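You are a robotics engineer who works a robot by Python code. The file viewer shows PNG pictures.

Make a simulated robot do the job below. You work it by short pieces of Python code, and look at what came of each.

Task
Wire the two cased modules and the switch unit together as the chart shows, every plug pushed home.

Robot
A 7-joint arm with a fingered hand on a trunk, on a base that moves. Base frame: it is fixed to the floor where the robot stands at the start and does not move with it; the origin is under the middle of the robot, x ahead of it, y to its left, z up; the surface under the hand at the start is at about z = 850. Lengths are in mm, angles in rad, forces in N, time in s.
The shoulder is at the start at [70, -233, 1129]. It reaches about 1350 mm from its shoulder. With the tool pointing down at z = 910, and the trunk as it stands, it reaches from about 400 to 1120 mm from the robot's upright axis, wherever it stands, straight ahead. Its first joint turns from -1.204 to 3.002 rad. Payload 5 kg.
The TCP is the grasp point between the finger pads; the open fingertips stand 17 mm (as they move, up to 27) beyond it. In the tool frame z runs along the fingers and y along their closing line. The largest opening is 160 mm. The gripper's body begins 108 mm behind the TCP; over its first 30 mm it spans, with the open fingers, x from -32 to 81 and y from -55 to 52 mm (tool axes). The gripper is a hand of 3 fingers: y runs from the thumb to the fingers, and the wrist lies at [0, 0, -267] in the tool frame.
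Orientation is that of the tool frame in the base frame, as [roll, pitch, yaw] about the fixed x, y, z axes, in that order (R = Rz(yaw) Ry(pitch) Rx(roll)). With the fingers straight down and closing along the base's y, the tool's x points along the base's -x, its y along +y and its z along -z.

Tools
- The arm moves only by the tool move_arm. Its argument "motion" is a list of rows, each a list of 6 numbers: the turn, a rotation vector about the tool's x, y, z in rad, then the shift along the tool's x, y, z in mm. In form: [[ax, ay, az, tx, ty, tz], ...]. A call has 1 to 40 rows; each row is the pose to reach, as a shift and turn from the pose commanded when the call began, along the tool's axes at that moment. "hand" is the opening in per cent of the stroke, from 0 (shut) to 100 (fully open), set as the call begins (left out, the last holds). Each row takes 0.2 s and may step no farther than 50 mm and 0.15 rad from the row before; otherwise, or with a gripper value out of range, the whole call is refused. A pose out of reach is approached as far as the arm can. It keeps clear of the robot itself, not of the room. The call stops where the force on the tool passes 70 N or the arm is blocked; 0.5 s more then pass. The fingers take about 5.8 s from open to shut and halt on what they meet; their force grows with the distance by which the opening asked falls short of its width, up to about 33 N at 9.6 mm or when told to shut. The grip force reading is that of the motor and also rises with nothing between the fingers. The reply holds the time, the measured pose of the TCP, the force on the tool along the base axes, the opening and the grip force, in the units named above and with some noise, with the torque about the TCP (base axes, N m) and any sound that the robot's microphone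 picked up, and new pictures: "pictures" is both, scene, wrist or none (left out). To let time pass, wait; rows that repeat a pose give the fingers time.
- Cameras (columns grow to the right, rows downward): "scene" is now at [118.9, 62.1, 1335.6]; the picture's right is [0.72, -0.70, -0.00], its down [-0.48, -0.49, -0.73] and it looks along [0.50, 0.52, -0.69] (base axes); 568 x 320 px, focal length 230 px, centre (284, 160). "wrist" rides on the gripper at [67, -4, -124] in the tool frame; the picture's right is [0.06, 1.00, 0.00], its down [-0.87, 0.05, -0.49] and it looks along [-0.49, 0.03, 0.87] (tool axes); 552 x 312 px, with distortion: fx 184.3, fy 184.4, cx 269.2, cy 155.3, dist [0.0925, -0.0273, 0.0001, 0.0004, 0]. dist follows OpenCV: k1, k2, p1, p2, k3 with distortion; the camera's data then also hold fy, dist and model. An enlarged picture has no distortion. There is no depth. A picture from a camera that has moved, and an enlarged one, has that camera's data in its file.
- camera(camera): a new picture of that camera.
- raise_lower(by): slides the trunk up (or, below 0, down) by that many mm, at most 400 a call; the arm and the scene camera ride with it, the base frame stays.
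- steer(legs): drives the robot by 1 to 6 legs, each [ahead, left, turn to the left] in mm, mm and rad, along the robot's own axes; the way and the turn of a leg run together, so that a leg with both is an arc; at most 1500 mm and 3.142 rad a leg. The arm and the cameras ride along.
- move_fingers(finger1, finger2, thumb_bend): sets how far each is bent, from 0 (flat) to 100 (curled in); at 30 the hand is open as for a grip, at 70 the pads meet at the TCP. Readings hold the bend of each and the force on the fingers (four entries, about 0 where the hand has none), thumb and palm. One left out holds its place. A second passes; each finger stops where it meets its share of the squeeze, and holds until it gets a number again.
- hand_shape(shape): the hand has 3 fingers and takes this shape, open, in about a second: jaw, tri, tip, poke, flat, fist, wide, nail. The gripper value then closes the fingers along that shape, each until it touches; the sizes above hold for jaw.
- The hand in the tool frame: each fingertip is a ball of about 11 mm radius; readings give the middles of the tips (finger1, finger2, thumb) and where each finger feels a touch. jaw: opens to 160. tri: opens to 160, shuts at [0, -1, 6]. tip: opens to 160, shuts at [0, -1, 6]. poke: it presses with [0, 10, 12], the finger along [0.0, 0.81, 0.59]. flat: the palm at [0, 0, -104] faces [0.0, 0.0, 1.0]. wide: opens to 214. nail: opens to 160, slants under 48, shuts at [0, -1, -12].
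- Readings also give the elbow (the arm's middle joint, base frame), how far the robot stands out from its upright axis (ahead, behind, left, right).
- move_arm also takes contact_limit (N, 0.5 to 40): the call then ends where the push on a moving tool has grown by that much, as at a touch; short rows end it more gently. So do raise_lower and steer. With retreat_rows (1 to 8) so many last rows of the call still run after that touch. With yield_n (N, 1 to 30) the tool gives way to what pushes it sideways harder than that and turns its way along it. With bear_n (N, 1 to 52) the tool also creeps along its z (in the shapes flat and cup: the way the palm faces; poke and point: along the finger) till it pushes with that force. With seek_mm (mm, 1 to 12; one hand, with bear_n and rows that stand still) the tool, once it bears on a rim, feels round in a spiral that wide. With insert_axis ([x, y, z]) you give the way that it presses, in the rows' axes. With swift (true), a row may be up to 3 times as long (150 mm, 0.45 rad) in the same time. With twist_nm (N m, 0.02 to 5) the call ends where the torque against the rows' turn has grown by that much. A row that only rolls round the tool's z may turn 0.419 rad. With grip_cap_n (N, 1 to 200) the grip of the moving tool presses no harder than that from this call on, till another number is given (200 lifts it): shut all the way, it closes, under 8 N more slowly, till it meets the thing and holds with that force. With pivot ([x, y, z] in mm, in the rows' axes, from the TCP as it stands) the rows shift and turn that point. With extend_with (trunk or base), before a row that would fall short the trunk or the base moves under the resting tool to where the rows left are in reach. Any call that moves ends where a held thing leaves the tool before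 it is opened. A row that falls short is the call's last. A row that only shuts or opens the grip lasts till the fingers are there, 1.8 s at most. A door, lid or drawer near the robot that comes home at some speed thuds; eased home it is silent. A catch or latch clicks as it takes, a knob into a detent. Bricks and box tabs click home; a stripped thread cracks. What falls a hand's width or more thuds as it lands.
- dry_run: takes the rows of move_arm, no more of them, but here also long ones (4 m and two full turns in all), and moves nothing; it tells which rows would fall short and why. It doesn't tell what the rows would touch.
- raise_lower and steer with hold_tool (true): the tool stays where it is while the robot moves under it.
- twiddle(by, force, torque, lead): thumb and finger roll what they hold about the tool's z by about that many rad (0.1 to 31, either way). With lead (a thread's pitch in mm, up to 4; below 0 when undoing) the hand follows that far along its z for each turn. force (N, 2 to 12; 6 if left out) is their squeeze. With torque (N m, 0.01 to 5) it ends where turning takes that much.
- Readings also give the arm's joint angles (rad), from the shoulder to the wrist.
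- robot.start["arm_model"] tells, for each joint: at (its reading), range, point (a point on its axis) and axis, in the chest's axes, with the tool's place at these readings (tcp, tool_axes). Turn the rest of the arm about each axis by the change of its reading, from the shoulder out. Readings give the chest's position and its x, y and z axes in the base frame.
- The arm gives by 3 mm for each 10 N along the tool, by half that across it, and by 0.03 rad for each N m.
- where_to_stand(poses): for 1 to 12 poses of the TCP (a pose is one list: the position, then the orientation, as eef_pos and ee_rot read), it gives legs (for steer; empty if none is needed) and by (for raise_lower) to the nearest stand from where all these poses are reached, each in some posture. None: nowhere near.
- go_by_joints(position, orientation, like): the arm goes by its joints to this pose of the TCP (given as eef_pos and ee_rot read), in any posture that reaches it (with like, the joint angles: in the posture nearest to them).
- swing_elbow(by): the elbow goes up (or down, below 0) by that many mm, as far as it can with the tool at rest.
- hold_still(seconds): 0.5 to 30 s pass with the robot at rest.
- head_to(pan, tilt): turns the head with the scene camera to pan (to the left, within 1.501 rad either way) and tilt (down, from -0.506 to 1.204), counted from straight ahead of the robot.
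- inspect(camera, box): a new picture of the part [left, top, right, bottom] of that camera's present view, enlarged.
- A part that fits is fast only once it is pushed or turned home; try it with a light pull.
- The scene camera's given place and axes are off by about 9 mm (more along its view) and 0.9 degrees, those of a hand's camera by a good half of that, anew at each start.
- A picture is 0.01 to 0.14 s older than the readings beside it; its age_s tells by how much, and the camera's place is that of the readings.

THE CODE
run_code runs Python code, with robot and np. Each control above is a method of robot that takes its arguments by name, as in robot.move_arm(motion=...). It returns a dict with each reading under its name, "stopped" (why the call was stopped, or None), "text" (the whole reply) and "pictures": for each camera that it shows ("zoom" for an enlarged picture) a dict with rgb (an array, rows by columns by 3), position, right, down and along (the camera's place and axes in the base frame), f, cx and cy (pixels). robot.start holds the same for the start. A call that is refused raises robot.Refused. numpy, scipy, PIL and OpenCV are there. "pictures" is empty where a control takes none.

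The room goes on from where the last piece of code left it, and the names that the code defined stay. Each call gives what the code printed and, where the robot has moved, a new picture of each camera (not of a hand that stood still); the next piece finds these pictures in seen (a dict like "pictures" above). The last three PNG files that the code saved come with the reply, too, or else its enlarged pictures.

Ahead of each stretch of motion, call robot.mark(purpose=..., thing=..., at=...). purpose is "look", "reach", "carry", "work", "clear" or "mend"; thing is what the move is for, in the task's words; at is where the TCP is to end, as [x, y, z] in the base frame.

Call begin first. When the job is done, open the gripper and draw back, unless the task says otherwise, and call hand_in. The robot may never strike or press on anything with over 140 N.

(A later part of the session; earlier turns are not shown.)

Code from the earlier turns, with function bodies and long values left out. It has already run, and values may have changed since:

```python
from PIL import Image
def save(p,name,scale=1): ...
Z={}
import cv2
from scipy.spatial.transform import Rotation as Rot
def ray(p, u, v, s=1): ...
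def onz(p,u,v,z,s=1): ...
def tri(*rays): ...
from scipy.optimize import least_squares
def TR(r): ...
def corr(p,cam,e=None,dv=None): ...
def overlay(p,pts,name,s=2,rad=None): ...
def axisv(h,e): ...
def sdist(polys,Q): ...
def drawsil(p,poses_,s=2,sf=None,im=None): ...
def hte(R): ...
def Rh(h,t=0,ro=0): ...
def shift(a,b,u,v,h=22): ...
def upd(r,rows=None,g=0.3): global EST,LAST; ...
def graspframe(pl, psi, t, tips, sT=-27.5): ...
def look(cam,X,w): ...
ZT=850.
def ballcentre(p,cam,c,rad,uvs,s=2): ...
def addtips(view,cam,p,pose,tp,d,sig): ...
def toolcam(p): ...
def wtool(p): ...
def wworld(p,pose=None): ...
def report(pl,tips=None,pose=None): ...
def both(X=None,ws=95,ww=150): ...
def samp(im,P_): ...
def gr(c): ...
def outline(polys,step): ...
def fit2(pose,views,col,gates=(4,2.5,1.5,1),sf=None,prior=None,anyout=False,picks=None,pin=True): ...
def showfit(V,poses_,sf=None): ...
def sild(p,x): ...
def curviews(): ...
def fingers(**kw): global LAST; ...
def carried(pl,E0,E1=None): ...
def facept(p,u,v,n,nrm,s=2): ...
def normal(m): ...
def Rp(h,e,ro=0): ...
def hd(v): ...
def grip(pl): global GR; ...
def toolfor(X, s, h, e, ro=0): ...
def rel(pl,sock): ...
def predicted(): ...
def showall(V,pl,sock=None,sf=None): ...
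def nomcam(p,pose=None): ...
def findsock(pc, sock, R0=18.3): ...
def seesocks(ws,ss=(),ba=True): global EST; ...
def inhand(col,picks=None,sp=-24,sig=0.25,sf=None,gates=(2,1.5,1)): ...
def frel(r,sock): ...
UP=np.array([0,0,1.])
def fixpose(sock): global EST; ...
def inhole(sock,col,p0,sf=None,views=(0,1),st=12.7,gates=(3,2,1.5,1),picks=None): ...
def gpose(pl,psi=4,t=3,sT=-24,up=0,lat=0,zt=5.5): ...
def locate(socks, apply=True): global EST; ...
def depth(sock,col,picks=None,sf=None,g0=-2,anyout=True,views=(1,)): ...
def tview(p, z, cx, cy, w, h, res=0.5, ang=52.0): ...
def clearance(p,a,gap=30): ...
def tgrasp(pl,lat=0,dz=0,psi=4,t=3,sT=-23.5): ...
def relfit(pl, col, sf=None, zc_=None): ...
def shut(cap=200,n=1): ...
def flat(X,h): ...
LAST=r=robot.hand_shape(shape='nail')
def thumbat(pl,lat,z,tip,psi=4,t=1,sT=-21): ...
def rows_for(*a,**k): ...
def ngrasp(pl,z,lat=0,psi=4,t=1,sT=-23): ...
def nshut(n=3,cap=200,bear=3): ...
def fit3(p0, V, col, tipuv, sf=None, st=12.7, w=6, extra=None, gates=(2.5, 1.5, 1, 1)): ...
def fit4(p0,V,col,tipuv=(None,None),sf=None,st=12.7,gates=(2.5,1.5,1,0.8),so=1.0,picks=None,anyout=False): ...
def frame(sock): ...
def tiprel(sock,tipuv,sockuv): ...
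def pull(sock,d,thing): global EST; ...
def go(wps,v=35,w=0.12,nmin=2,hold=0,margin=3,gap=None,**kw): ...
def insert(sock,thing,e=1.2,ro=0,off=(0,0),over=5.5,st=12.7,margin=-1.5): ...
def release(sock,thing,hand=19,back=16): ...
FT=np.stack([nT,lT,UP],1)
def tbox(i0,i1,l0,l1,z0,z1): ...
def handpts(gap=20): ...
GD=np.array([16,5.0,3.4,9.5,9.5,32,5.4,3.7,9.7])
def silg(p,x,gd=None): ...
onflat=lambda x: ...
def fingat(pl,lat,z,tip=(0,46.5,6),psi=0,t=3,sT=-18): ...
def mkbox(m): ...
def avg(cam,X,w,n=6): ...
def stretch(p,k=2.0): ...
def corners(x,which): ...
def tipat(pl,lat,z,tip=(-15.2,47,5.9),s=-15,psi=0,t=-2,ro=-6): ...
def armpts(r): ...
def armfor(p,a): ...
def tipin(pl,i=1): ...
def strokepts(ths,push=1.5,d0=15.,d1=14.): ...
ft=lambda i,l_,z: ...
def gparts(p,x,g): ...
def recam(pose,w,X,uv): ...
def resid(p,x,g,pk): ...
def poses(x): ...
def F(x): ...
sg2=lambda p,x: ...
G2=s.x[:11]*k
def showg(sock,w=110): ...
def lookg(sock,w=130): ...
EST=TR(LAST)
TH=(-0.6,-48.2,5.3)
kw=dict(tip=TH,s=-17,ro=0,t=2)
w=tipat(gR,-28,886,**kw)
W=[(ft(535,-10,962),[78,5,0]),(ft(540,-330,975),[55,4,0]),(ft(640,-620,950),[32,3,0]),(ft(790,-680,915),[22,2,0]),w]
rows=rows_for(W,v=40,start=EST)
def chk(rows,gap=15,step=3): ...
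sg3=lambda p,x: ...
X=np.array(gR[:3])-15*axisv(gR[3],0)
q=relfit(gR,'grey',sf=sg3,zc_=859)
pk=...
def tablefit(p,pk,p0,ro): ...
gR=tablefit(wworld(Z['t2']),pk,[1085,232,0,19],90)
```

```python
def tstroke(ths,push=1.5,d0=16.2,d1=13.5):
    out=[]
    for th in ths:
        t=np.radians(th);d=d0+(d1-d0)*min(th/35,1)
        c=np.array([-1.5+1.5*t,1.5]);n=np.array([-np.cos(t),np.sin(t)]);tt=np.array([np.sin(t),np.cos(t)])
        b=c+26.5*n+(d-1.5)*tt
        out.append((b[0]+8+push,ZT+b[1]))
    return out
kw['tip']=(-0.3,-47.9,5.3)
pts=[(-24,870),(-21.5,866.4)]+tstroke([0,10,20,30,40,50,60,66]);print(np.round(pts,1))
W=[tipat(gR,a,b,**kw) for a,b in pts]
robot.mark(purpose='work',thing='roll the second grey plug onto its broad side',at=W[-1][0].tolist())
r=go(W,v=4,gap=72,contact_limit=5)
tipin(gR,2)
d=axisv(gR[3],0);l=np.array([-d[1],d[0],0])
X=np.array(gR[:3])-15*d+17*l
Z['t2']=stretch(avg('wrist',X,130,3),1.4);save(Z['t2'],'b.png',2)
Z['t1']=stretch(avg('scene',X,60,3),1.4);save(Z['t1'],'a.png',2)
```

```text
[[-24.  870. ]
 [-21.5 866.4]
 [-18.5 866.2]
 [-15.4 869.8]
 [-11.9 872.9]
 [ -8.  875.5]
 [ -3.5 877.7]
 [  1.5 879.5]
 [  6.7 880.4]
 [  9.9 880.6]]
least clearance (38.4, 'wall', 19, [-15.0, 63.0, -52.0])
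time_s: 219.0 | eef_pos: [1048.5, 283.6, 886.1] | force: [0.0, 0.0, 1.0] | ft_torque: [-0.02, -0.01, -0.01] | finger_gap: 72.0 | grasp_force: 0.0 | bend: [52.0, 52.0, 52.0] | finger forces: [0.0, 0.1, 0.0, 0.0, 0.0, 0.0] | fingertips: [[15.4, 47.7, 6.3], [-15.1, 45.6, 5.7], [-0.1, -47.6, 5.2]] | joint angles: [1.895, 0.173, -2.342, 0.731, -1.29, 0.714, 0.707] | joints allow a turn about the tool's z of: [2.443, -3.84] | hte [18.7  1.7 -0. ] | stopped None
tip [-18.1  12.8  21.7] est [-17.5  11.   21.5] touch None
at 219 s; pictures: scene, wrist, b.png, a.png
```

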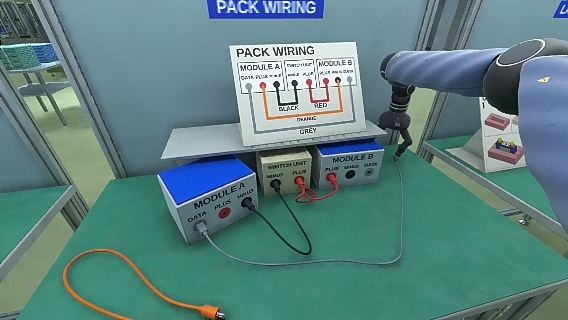

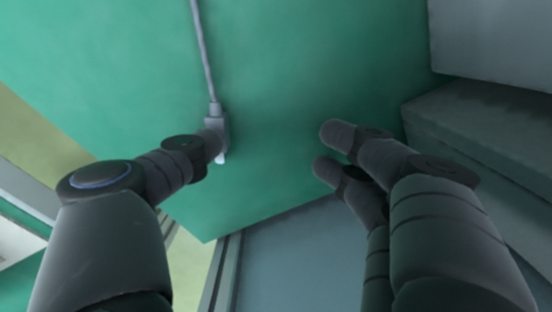

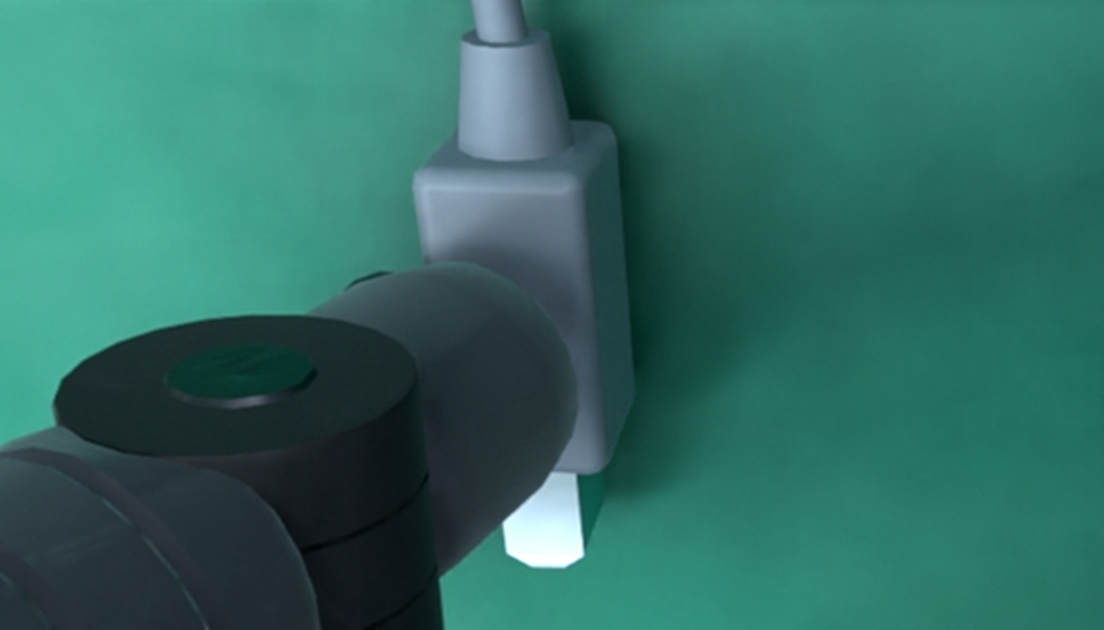

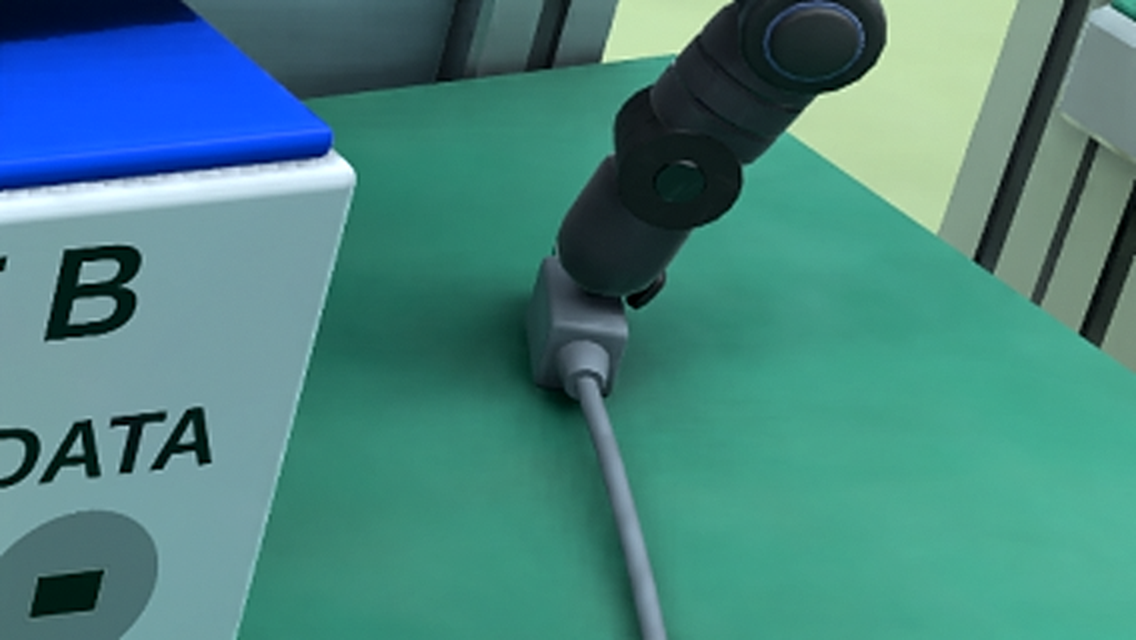

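```python
pk=[[(503,530),(505,552),(528,567),(560,567),(582,557),(596,525),(605,490)],[(450,142),(430,160),(413,182),(420,225),(424,260),(560,471),(590,473),(606,463),(622,430),(634,392),(628,270),(617,140),(600,121),(580,119)],[(461,45),(460,95),(458,140),(551,45),(562,95),(572,135),(480,156),(515,161),(550,156)],[(480,45),(505,48),(530,46)]]
pw=wworld(Z['t2']);g1=tablefit(pw,pk,[1080,248,0,19],90);report(g1);print((g1[:3]-gR[:3])@Rp(gR[3],0))
ps=corr(Z['t1'],'scene')
pks=[[],[(545,260),(535,285),(527,315),(530,350),(534,380),(545,387),(608,397),(618,365),(627,335),(625,305)],[(556,360),(566,344),(590,340),(607,355)],[(572,374),(586,368),(602,377)]]
s_=least_squares(lambda x:np.r_[resid(ps,g1+np.r_[x,0,0,0],G2,pks)/1.3,x/5],np.zeros(3));print(s_.x,np.std(s_.fun));ps['position']=ps['position']-s_.x
def circ(P):
    P=np.array(P,float);s=least_squares(lambda x:np.linalg.norm(P-x[:2],axis=1)-x[2],np.r_[P.mean(0),50]);return s.x
cs=circ([(559,235),(561,262),(577,285),(600,295),(622,294),(645,280)]);cw=circ([(455,262),(495,272),(540,305),(568,345),(577,395),(570,435),(550,470)]);print(cs,cw)
T,e=tri(ray(ps,*cs[:2],2),ray(pw,*cw[:2],2));print('thumb rel',(T-g1[:3])@Rp(g1[3],0),e,'R',cs[2]/2/ps['f']*np.linalg.norm(T-ps['position']),cw[2]/2/pw['f']*np.linalg.norm(T-pw['position']))
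Image.fromarray(drawsil(ps,[g1],sf=sg2,im=overlay(ps,[T],None))).save('a.png')
```

```text
[1079.1  245.4   20.6    0.2] 1.5502315939873832
plug [1079.1  245.4  859.2   20.6    0.    90. ] psi -1.8 tips (s,lat,up) [[-28.3, 92.9, 19.9], [2.1, 89.8, 21.5], [-15.9, -2.9, 21.5]]
[-1.7 14.4  0. ]
[ 5.4  2.7 -2.9] 0.789980812511099
[608.4 245.4  50.4] [445.7 392.9 130.6]
thumb rel [-15.8  -2.2  21.1] [0.7, 0.7] R 12.42859374989909 12.3366696203425
at 219 s; pictures: a.png
```

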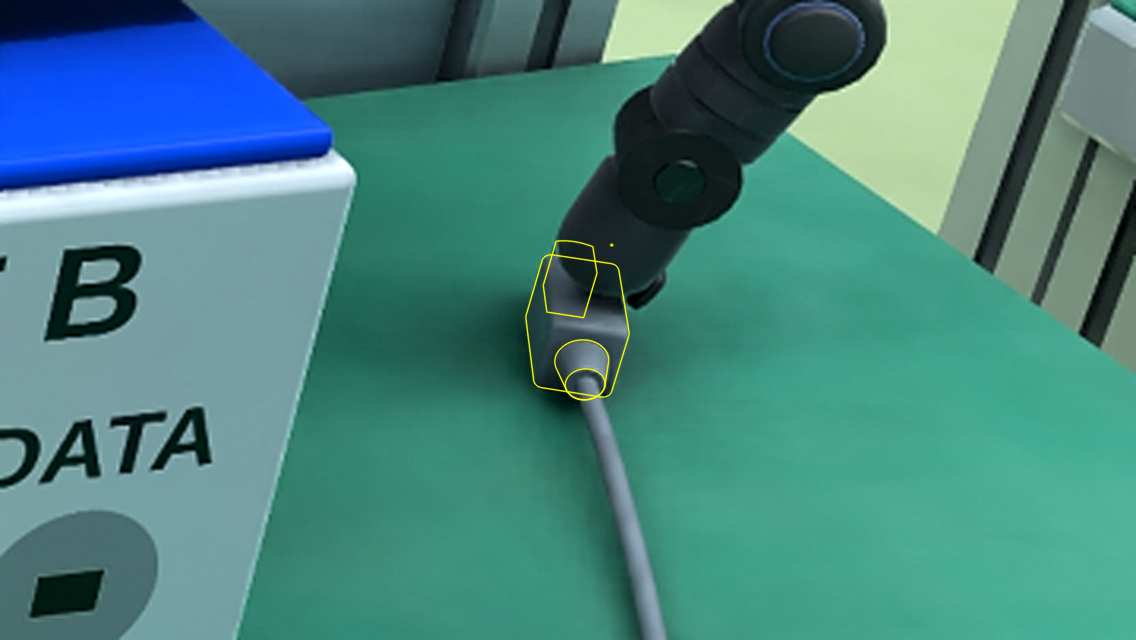

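```python
gR=g1.copy();d=axisv(gR[3],0);l=np.array([-d[1],d[0],0]);a=hte(EST[1]);p0=EST[0].copy()
robot.mark(purpose='work',thing='roll the second grey plug onto its broad side',at=(p0-30*l-1.5*UP).tolist())
r=go([(p0-2.2*l,a),(p0-2.5*l-1.8*UP,a)],v=2,gap=72,contact_limit=5)
tipin(gR,2)
X=np.array(gR[:3])-15*d
Z['t1']=stretch(avg('scene',X,60,3),1.4);save(Z['t1'],'a.png',2)
```

```text
least clearance (38.7, 'wall', 0, [-15.0, 63.0, -52.0])
time_s: 220.1 | eef_pos: [1049.1, 281.6, 882.6] | force: [0.1, 0.1, 1.8] | ft_torque: [-0.05, -0.02, 0.0] | finger_gap: 71.9 | grasp_force: 0.0 | bend: [52.0, 52.0, 52.0] | finger forces: [0.0, 0.0, 0.0, 0.0, 1.5, 0.1] | fingertips: [[15.4, 47.7, 6.3], [-15.1, 45.6, 5.7], [-0.1, -47.6, 5.2]] | touch: [-, -, [0.1, -48.1, 15.7]] | joint angles: [1.895, 0.18, -2.339, 0.74, -1.288, 0.707, 0.709] | joints allow a turn about the tool's z of: [2.443, -3.84] | hte [18.7  1.7 -0.1] | stopped None
tip [-16.6  -3.1  18.3] est [-16.1  -4.7  19.3] touch [None, None, [0.1, -48.1, 15.7]]
at 220 s; pictures: scene, wrist, a.png
```

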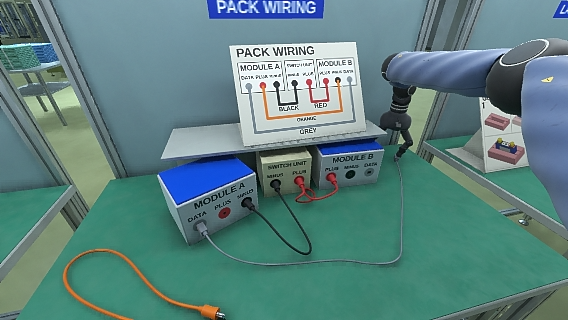

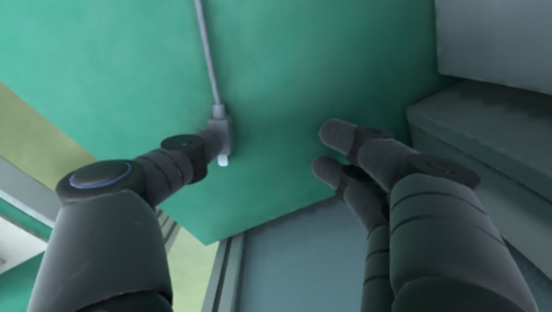

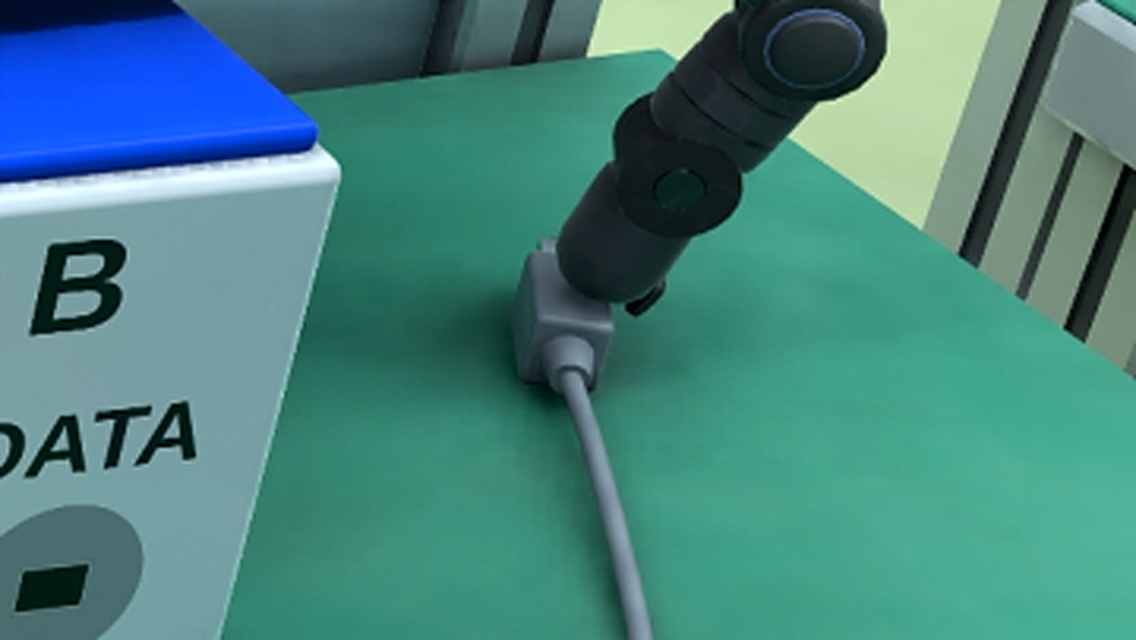

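```python
p0=EST[0].copy();a=hte(EST[1])
r=go([(p0-5*l-0.3*UP,a),(p0-12*l-0.5*UP,a),(p0-18*l-1.1*UP,a)],v=3.5,gap=72,contact_limit=8)
tipin(gR,2)
X=np.array(gR[:3])-15*d-12*l
Z['t1']=stretch(avg('scene',X,60,3),1.4);save(Z['t1'],'a.png',2)
```

```text
least clearance (39.9, 'wall', 0, [-15.0, 63.0, -52.0])
time_s: 222.2 | eef_pos: [1056.4, 264.5, 881.3] | force: [-0.2, 0.4, -0.3] | ft_torque: [-0.04, 0.01, 0.02] | finger_gap: 71.9 | grasp_force: 0.0 | bend: [52.0, 52.0, 52.0] | finger forces: [0.0, 0.0, 0.0, 0.0, 0.0, 0.1] | fingertips: [[15.4, 47.7, 6.3], [-15.1, 45.6, 5.7], [-0.1, -47.6, 5.2]] | joint angles: [1.897, 0.201, -2.339, 0.749, -1.286, 0.702, 0.695] | joints allow a turn about the tool's z of: [2.443, -3.84] | hte [18.7  1.7 -0. ] | stopped None
tip [-15.8 -21.7  16.9] est [-16.  -22.4  17.8] touch None
at 222 s; pictures: scene, wrist, a.png
```

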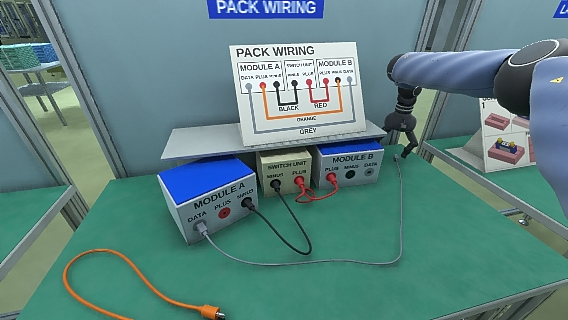

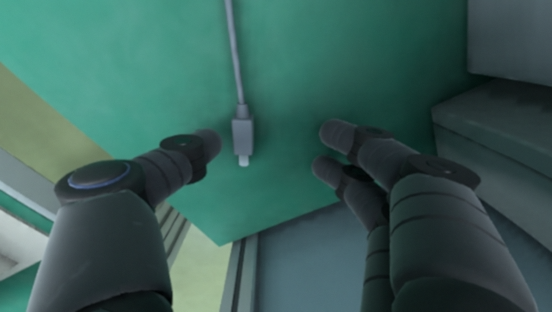

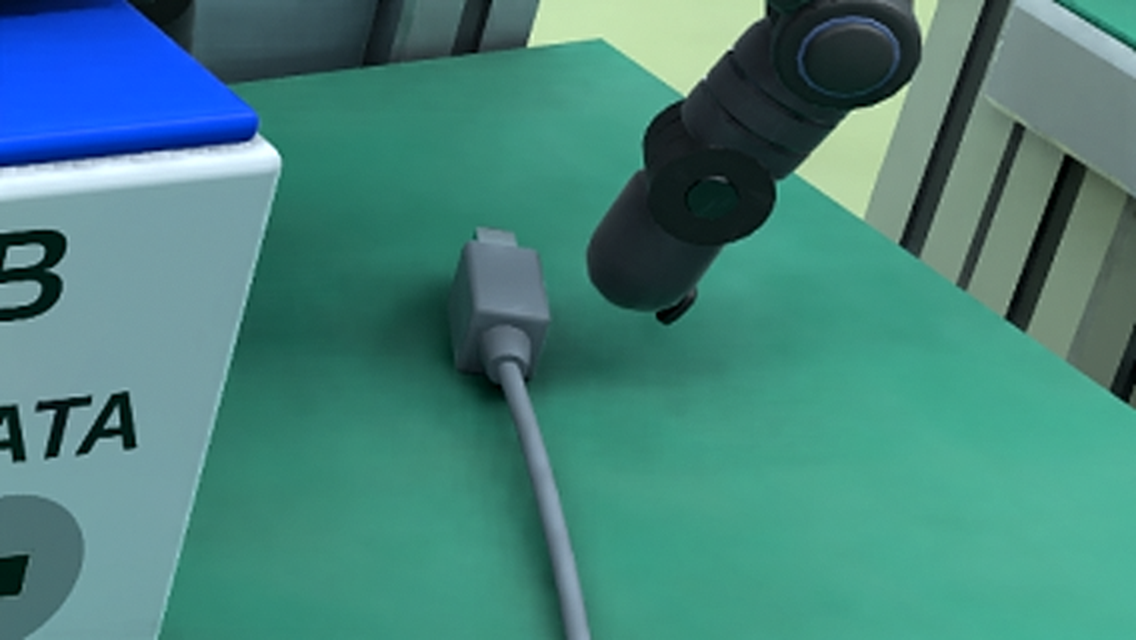

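```python
X=np.array(gR[:3])-15*d+5*l
Z['t2']=stretch(avg('wrist',X,130,3),1.4);save(Z['t2'],'b.png',2)
def autofit(p,p0,ro,mk=None,x0=None,gates=(3,2,1.2,0.8),pri=None):
    # outline against the green mat, by a colour mask
    im=cv2.GaussianBlur(np.asarray(p['rgb']).astype(np.float32),(0,0),0.7);g=(im[...,1]-im[...,0])/(im[...,1]+im[...,0]+8)+(im[...,1]-im[...,2])/(im[...,1]+im[...,2]+8)*2
    return g
g=autofit(Z['t2'],None,0);Image.fromarray(np.uint8(np.clip(g*200+80,0,255))).resize((1104,624)).save('a.png')
```

```text
at 222 s; pictures: b.png, a.png
```

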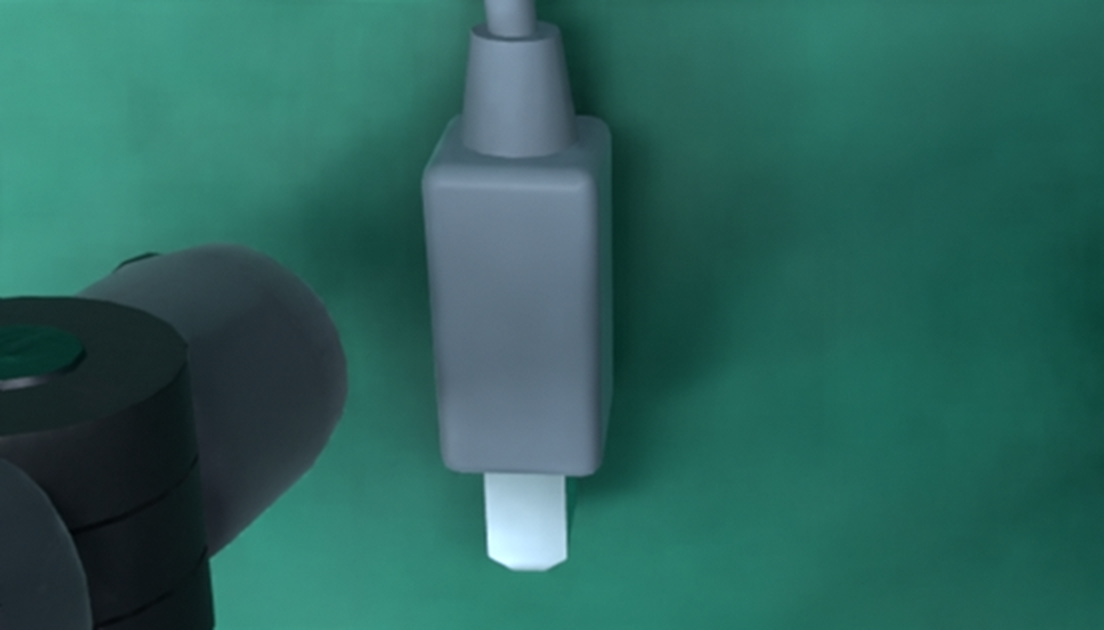

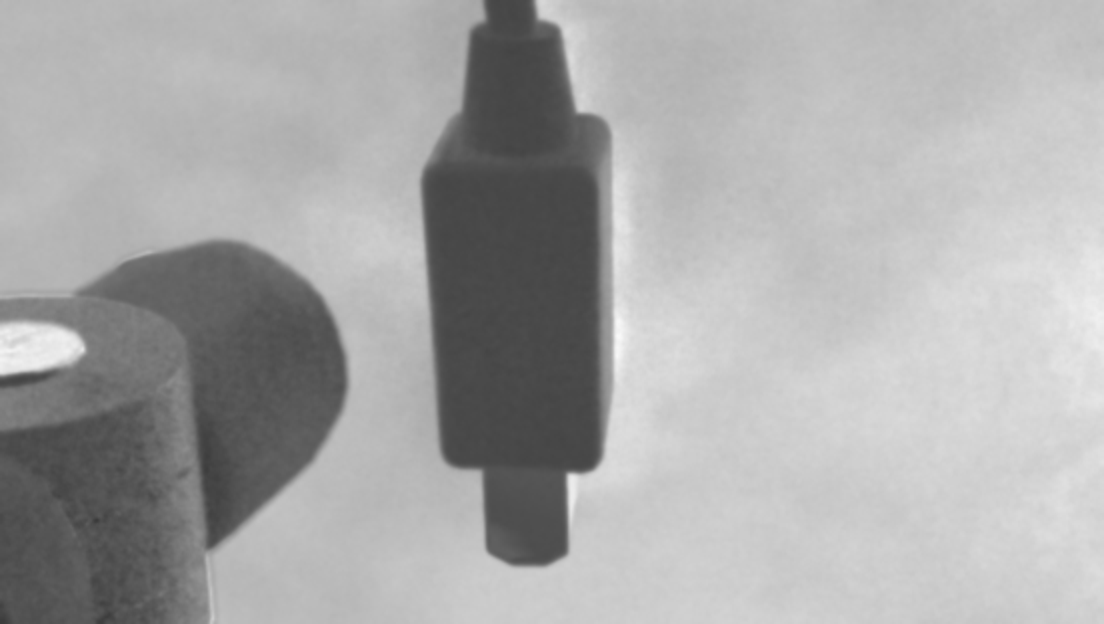

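```python
pk=[[(484,480),(487,550),(500,563),(528,570),(556,564),(577,490)],[(452,120),(437,148),(423,182),(431,320),(440,455),(460,472),(520,474),(585,476),(602,460),(612,400),(612,260),(611,135),(595,116)],[(471,35),(466,80),(463,115),(561,35),(569,78),(575,112),(485,153),(515,158),(550,154)],[(490,36),(512,40),(535,38)]]
gR=tablefit(wworld(Z['t2']),pk,gR,90);report(gR)
kw=dict(tip=(-0.1,-47.3,5.3),s=-17,ro=2.5,t=2);sk=dict(push=1.5,d0=13.6,d1=12.5)
pts=[(-24,868),(-21.5,863.9)]+tstroke([0,10,20,28],**sk);print(np.round(pts,1))
W=[tipat(gR,a,b,**kw) for a,b in pts]
robot.mark(purpose='mend',thing='roll the second grey plug onto its broad side',at=W[-1][0].tolist())
r=go(W,v=3.5,gap=72,contact_limit=5)
tipin(gR,2)
d=axisv(gR[3],0);l=np.array([-d[1],d[0],0]);X=np.array(gR[:3])-15*d+7*l
Z['t2']=stretch(avg('wrist',X,130,3),1.4);save(Z['t2'],'b.png',2)
Z['t1']=stretch(avg('scene',X,60,3),1.4);save(Z['t1'],'a.png',2)
```

```text
[1076.9  247.5   20.7    1.2] 0.799839499765598
plug [1076.9  247.5  860.2   20.7    0.    90. ] psi -1.9 tips (s,lat,up) [[-26.9, 70.6, 15.2], [3.4, 67.5, 16.7], [-14.7, -25.1, 16.8]]
[[-24.  868. ]
 [-21.5 863.9]
 [-18.5 863.6]
 [-15.8 867.7]
 [-12.5 871.3]
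 [ -9.4 873.8]]
least clearance (46.9, 'wall', 11, [-15.0, 63.0, -52.0])
time_s: 224.9 | eef_pos: [1048.5, 277.7, 881.2] | force: [0.2, 0.1, 0.6] | ft_torque: [0.01, 0.04, 0.0] | finger_gap: 71.9 | grasp_force: 0.0 | bend: [52.0, 52.0, 52.0] | finger forces: [0.1, 0.1, 0.0, 0.0, 0.2, 0.0] | fingertips: [[15.4, 47.7, 6.3], [-15.1, 45.6, 5.7], [0.3, -49.0, 5.4]] | joint angles: [1.902, 0.236, -2.285, 0.808, -1.255, 0.668, 0.707] | joints allow a turn about the tool's z of: [2.443, -3.84] | hte [20.7  2.2  2.5] | stopped None
tip [-15.9 -10.4  13.5] est [-16.9 -10.9  13.5] touch None
at 225 s; pictures: scene, wrist, b.png, a.png
```

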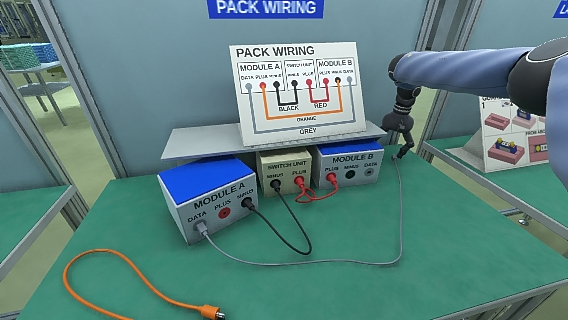

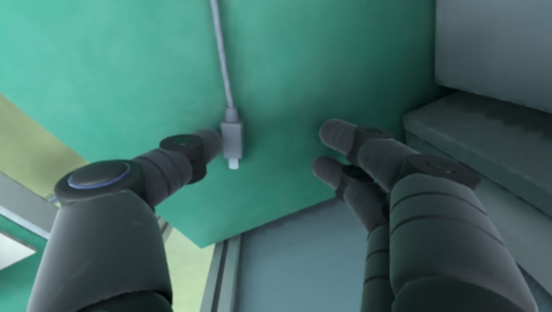

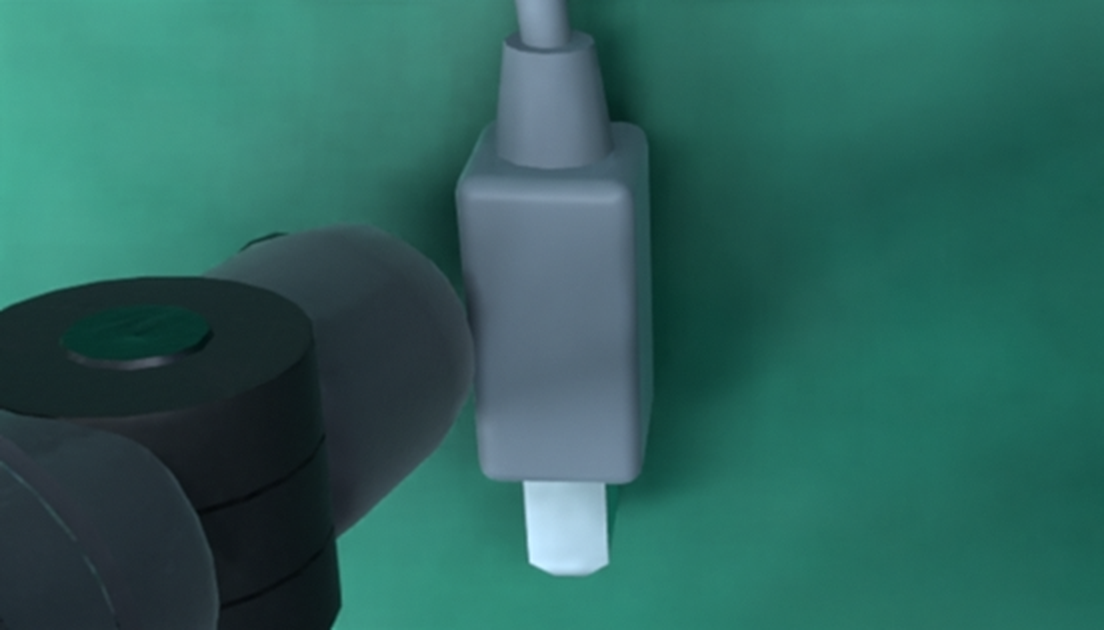

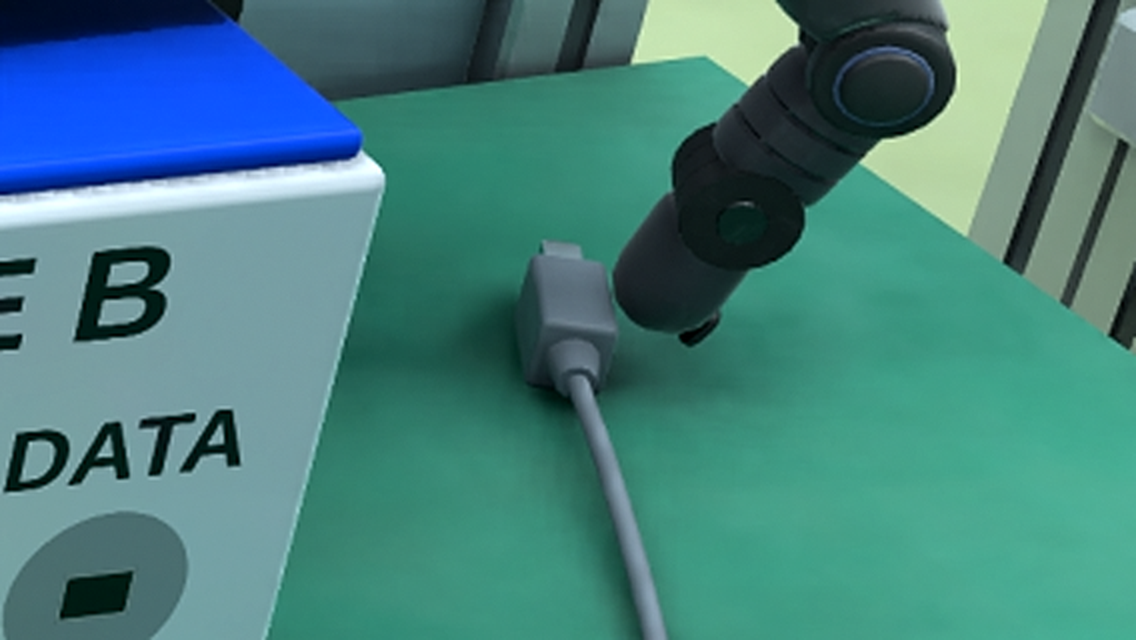

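```python
pk=[[(524,488),(528,555),(542,569),(570,575),(597,570),(619,495)],[(486,128),(471,158),(456,192),(466,290),(480,460),(498,480),(560,482),(622,483),(641,470),(654,405),(651,270),(648,142),(630,123)],[(504,48),(500,88),(497,122),(595,48),(603,88),(610,120),(520,163),(550,168),(585,164)],[(524,46),(545,51),(568,48)]]
pks=[[(541,243),(560,241),(580,245)],[(531,260),(522,285),(516,310),(519,345),(524,378),(535,386),(600,388),(610,362),(617,330),(611,295),(604,268),(592,260)],[(547,360),(556,343),(580,338),(597,352)],[(567,377),(580,370),(594,378)]]
pw=wworld(Z['t2']);ps=corr(Z['t1'],'scene')
def mkp(x):
    t=np.radians(abs(x[3]-90));return np.r_[x[0],x[1],ZT+1.8+7.2*np.cos(t)+6.2*np.sin(t)+x[4],x[2],0,x[3]]
s_=least_squares(lambda x:np.r_[resid(pw,mkp(x),G2,pk)/1.2,resid(ps,mkp(x)+np.r_[x[5:],0,0,0],G2,pks)/1.2,x[4]/0.7,x[5:]/5],[1073,256,22,88,0,0,0,0]);print(s_.x,np.std(s_.fun))
g1=mkp(s_.x);report(g1);print((g1[:3]-gR[:3])@Rp(gR[3],0))
```

```text
[1074.1  255.1   22.    90.5    0.4    4.2    0.5   -2.4] 1.1087104915586483
plug [1074.1  255.1  859.5   22.     0.    90.5] psi -1.3 tips (s,lat,up) [[-30.5, 78.4, 16.9], [-0.1, 75.6, 18.5], [-17.5, -18.6, 14.2]]
[ 0.2  8.1 -0.7]
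at 225 s; pictures: none, as the robot has not moved
```

```python
gR=g1.copy();gR[5]=90;d=axisv(gR[3],0);l=np.array([-d[1],d[0],0])
w=ngrasp(gR,876,t=8,psi=3,sT=-23.5);w1=ngrasp(gR,851.5,t=8,psi=3,sT=-23.5)
mid=((EST[0]*0.4+w[0]*0.6)*[1,1,0]+[0,0,884],(hte(EST[1])*0.5+w[1]*0.5))
robot.mark(purpose='reach',thing='second grey plug',at=w1[0].tolist())
r=go([mid,w],v=7,gap=48,hand=19)
X=np.array(gR[:3])-15*d
Z['t2']=stretch(avg('wrist',X,130,3),1.4)
def green(p):
    im=cv2.GaussianBlur(np.asarray(p['rgb']).astype(np.float32),(0,0),0.6);return (im[...,1]-im[...,0])/(im[...,1]+im[...,0]+8)+(im[...,1]-im[...,2])/(im[...,1]+im[...,2]+8)*2
def autotable(p,p0,ro,th=0.42):
    g=cv2.resize(green(p),None,fx=2,fy=2,interpolation=cv2.INTER_CUBIC);cs,_=cv2.findContours(np.uint8(g<th),cv2.RETR_LIST,cv2.CHAIN_APPROX_NONE)
    E=(np.vstack([c[:,0] for c in cs if len(c)>200])[::4]+0.5)/2;x=np.array([p0[0],p0[1],p0[3],0.]);k=p['f']/np.linalg.norm(p0[:3]-p['position'])
    mk=lambda x:np.r_[x[0],x[1],ZT+(9 if ro else 8)+x[3],x[2],0,ro]
    for gate in(4,2,1,0.6):
        Q=E[(np.abs(sdist(sg2(p,mk(x))[:3],E))<gate*k)&(E[:,1]>3)]
        s_=least_squares(lambda x:np.r_[sdist(sg2(p,mk(x))[:3],Q)/k/0.25,np.repeat(x[3]/1.5,20)],x,loss='cauchy',f_scale=max(1,gate*1.5));x=s_.x
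    print('pts',len(Q),'rms',round(np.std(s_.fun)*.25,2));report(mk(x));return mk(x)
q=autotable(wworld(Z['t2']),gR,90)
Image.fromarray(drawsil(wworld(Z['t2']),[q],sf=sg2)).save('a.png')
ps=corr(robot.camera(camera='scene')['pictures']['scene'],'scene')
print([(onz(ps,u,v,852)@FT).round()[:2].tolist() for u,v in[(399,180),(402,210),(401,235),(402,255),(392,263),(360,261),(320,263),(280,266),(245,262)]])
```

```text
least clearance (45.6, 'wall', 0, [-15.0, 70.0, -62.0])
time_s: 227.7 | eef_pos: [1052.8, 247.0, 877.8] | force: [-0.1, 0.4, -0.1] | ft_torque: [0.02, -0.03, 0.02] | finger_gap: 29.9 | grasp_force: 0.1 | bend: [68.0, 68.0, 53.0] | finger forces: [0.0, 0.0, 0.0, 0.0, 0.1, 0.1] | fingertips: [[14.5, 25.8, -11.5], [-14.9, 25.9, -12.2], [0.5, -27.2, -14.5]] | joint angles: [1.953, 0.34, -2.262, 1.023, -1.161, 0.485, 0.75] | joints allow a turn about the tool's z of: [2.443, -3.84] | hte [25.2  7.9 -0.5] | stopped None
pts 295 rms 0.14
plug [1073.1  254.5  860.    21.9    0.    90. ] psi 3.2 tips (s,lat,up) [[-39.0, 25.5, 25.7], [-10.0, 27.3, 30.4], [-22.6, -26.6, 31.0]]
[[708.0, -620.0], [570.0, -529.0], [486.0, -462.0], [430.0, -424.0], [417.0, -386.0], [440.0, -312.0], [457.0, -214.0], [472.0, -117.0], [502.0, -36.0]]
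at 228 s; pictures: scene, wrist, a.png
```

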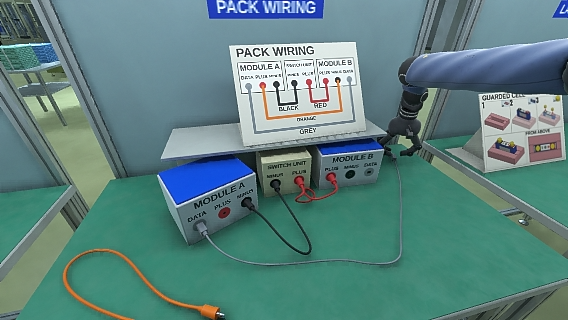

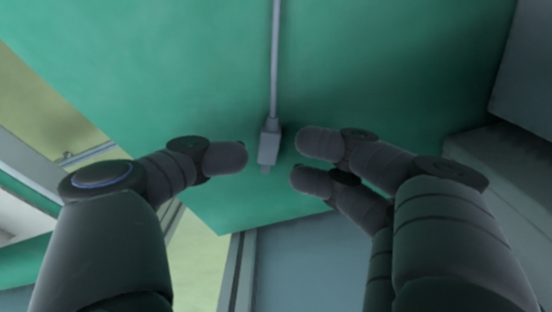

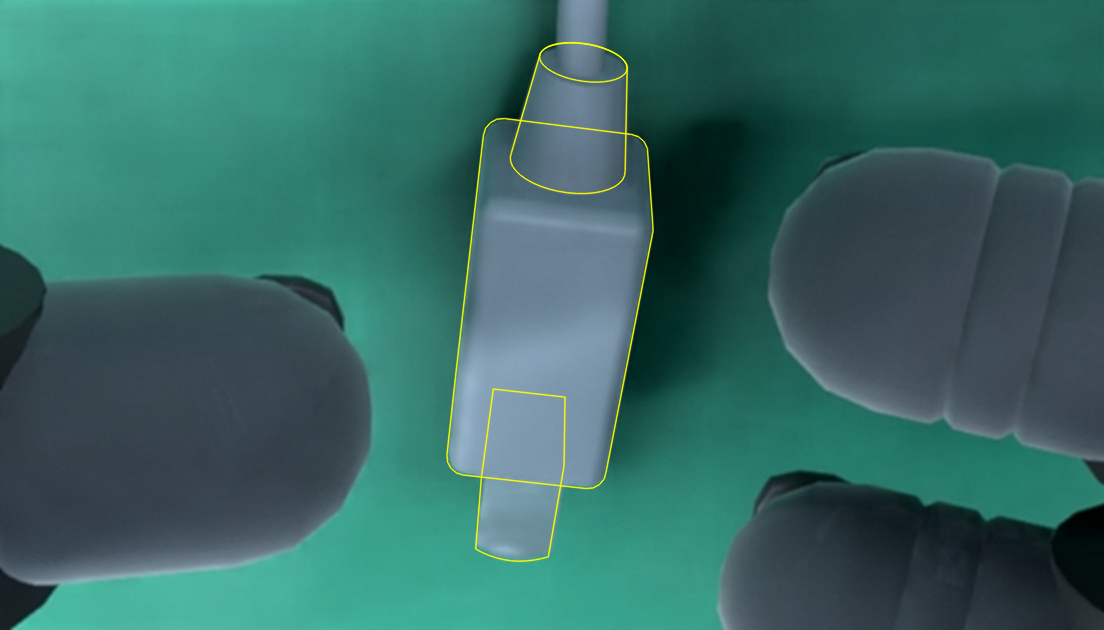

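```python
gR=q.copy()
R=Rp(gR[3],8,2.5)@Rh(3);c=gR[:3]+Rp(gR[3],0)@[-24,0,4.2];w=(c-R@[0,-0.8,-12],hte(R));print(w)
r=go([w],v=6,contact_limit=5)
r=shut()
Z['t2']=stretch(avg('wrist',EST[0]+EST[1]@[-6,0,-10],140,3),1.5);save(Z['t2'],'b.png',2)
Z['t1']=stretch(avg('scene',EST[0]+EST[1]@[-6,0,-10],60,4),1.6);save(Z['t1'],'a.png',2)
```

```text
(array([1051.8,  247.4,  852.4]), array([24.9,  8.1,  2.1]))
least clearance (99,)
time_s: 229.8 | eef_pos: [1052.2, 247.6, 852.7] | force: [0.1, -1.0, -0.4] | ft_torque: [0.04, -0.01, -0.01] | finger_gap: 29.9 | grasp_force: 0.1 | bend: [68.0, 68.0, 53.0] | finger forces: [0.1, 0.0, 0.0, 0.0, 0.1, 0.0] | fingertips: [[14.5, 25.8, -11.5], [-14.9, 25.9, -12.2], [0.5, -27.2, -14.5]] | joint angles: [1.902, 0.384, -2.176, 1.03, -1.166, 0.435, 0.733] | joints allow a turn about the tool's z of: [2.443, -3.84] | hte [24.8  8.   2. ] | stopped None
time_s: 231.9 | eef_pos: [1052.3, 247.6, 852.6] | force: [-0.1, 0.1, -1.1] | mean force: [-0.08, 0.12, -0.11] | ft_torque: [-0.02, 0.01, 0.01] | finger_gap: 8.0 | grasp_force: 33.4 | bend: [74.0, 73.0, 58.0] | finger forces: [12.4, 14.8, 0.0, 0.0, 27.7, 0.1] | fingertips: [[14.7, 12.3, -12.9], [-15.0, 13.5, -12.2], [0.4, -17.8, -13.9]] | touch: [[15.4, 4.0, -11.0], [-13.8, 5.5, -11.0], [-2.3, -9.0, -11.2]] | joint angles: [1.902, 0.384, -2.176, 1.03, -1.166, 0.435, 0.733] | joints allow a turn about the tool's z of: [2.443, -3.84] | hte [24.8  8.   2. ] | stopped None
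at 232 s; pictures: scene, wrist, b.png, a.png
```

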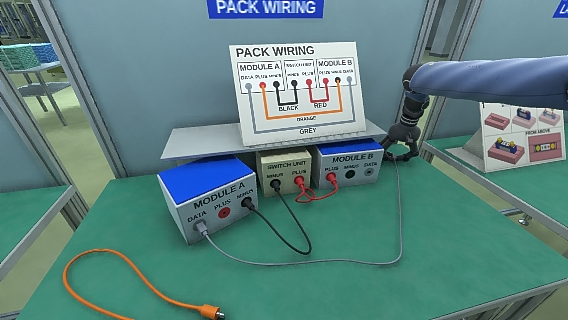

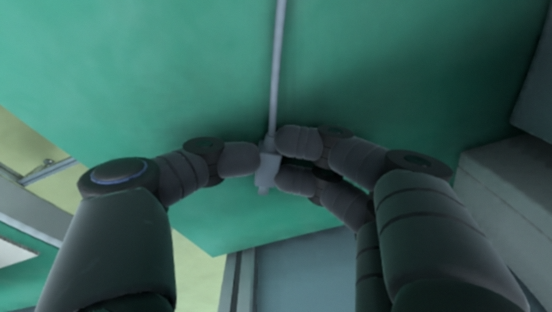

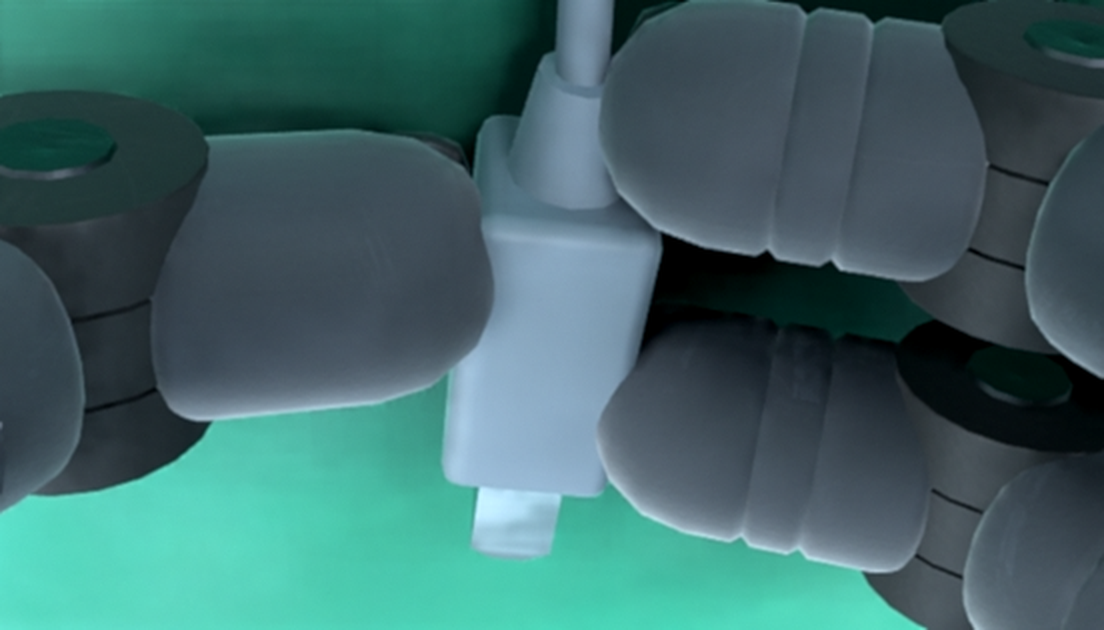

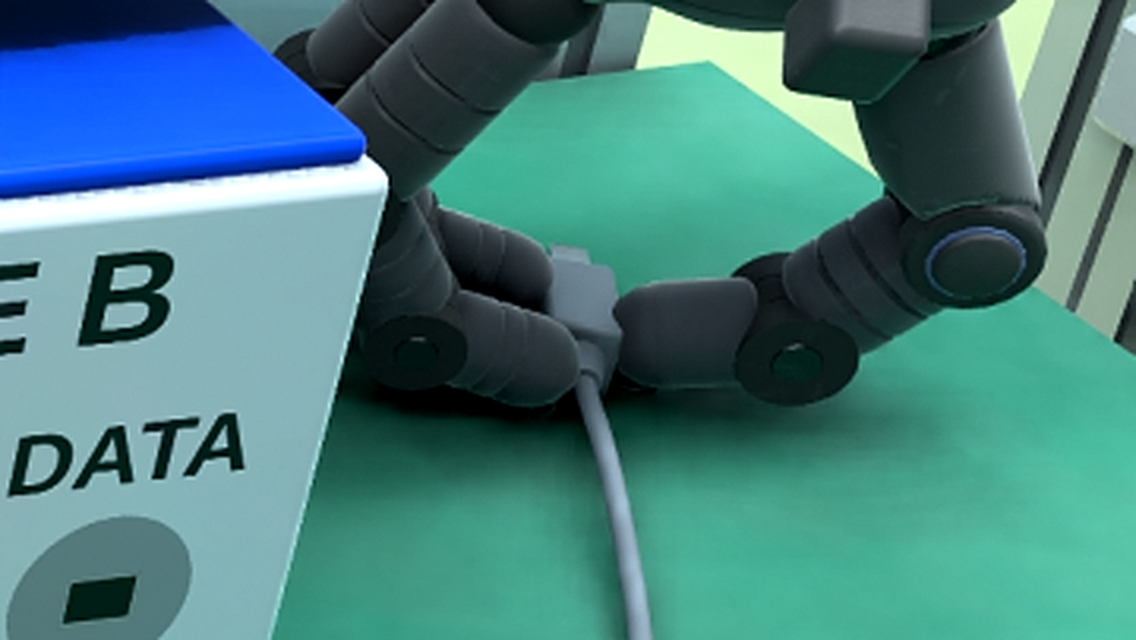

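```python
pk=[[(478,495),(472,545),(490,555),(520,559),(545,555),(557,520)],[(484,125),(476,150),(449,380),(443,460),(455,482),(520,491),(590,496),(607,482),(640,355),(652,300),(662,250),(497,116)],[(541,62),(525,112),(510,160),(535,198),(570,208),(600,206)],[(560,85),(580,94),(598,96)]]
pw=wworld(Z['t2'])
s_=least_squares(lambda x:np.r_[resid(pw,gR+x,G2,pk)/1.2,x[2]/0.7],np.zeros(6));print(s_.x,np.std(s_.fun));pl=gR+s_.x;report(pl);grip(pl)
ps=corr(Z['t1'],'scene');pks=[[(553,247),(570,247),(587,251)],[(600,265),(612,272),(616,298),(621,340),(614,370),(606,394)],[(603,360),(592,343)],[(590,375)]]
s2=least_squares(lambda x:np.r_[resid(ps,pl+np.r_[x,0,0,0],G2,pks)/1.3,x/5],np.zeros(3));print(s2.x,np.std(s2.fun));ps['position']=ps['position']-s2.x
def ontool(p,u,v,x):
    o,d_=ray(p,u,v,2);o=EST[1].T@(o-EST[0]);d_=EST[1].T@d_;return o+d_*(x-o[0])/d_[0]
T,e=tri(ray(ps,796,361,2),ray(pw,45,147,2));print('thumb joint face',EST[1].T@(T-EST[0]),e)
for nm,uv,x in[('thumb joint',(796,361),12),('rim',(790,405),12),('finger joint',(418,348),25),('rim',(420,389),25),('rear tip',(537,363),15),('rear tip bottom',(530,406),15),('thumb tip',(667,335),0),('thumb nail',(612,383),7)]:print(nm,ontool(ps,*uv,x))
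for x in(5,7,9):print('thumb nail wrist',x,ontool(pw,462,146,x),ontool(pw,468,170,x-3))
pz=stretch(avg('wrist',EST[0]+EST[1]@[0,0,-10],260,3),2.2);save(pz,'b.png',2)
pz=stretch(avg('scene',EST[0]+EST[1]@[0,0,-10],45,8),3.5);save(pz,'a.png',2)
```

```text
[ 0.9  0.3 -0.1 -0.4 -1.   1.1] 0.833364497934361
plug [1074.   254.9  859.9   21.5   -1.    91.1] psi 3.4 tips (s,lat,up) [[-40.3, 12.0, 3.0], [-11.0, 15.0, 7.1], [-24.4, -17.2, 5.3]]
[ 0.3 -0.2 -0.6] 1.031021231719166
thumb joint face [ 13.4 -40.6 -22.7] [0.2, 0.2]
thumb joint [ 12.  -40.9 -21.6]
rim [ 12.  -43.4  -9.7]
finger joint [ 25.   36.9 -19.9]
rim [25.  33.5 -9. ]
rear tip [ 15.    9.6 -13.1]
rear tip bottom [15.   7.7 -1.2]
thumb tip [  0.  -18.3 -14.7]
thumb nail [ 7.  -9.1 -4.7]
thumb nail wrist 5 [  5.  -10.2   0.1] [ 2.  -9.6  1.3]
thumb nail wrist 7 [  7.  -10.   -4.1] [ 4.  -9.4 -2.8]
thumb nail wrist 9 [ 9.  -9.9 -8.3] [ 6.  -9.3 -6.8]
at 232 s; pictures: b.png, a.png
```

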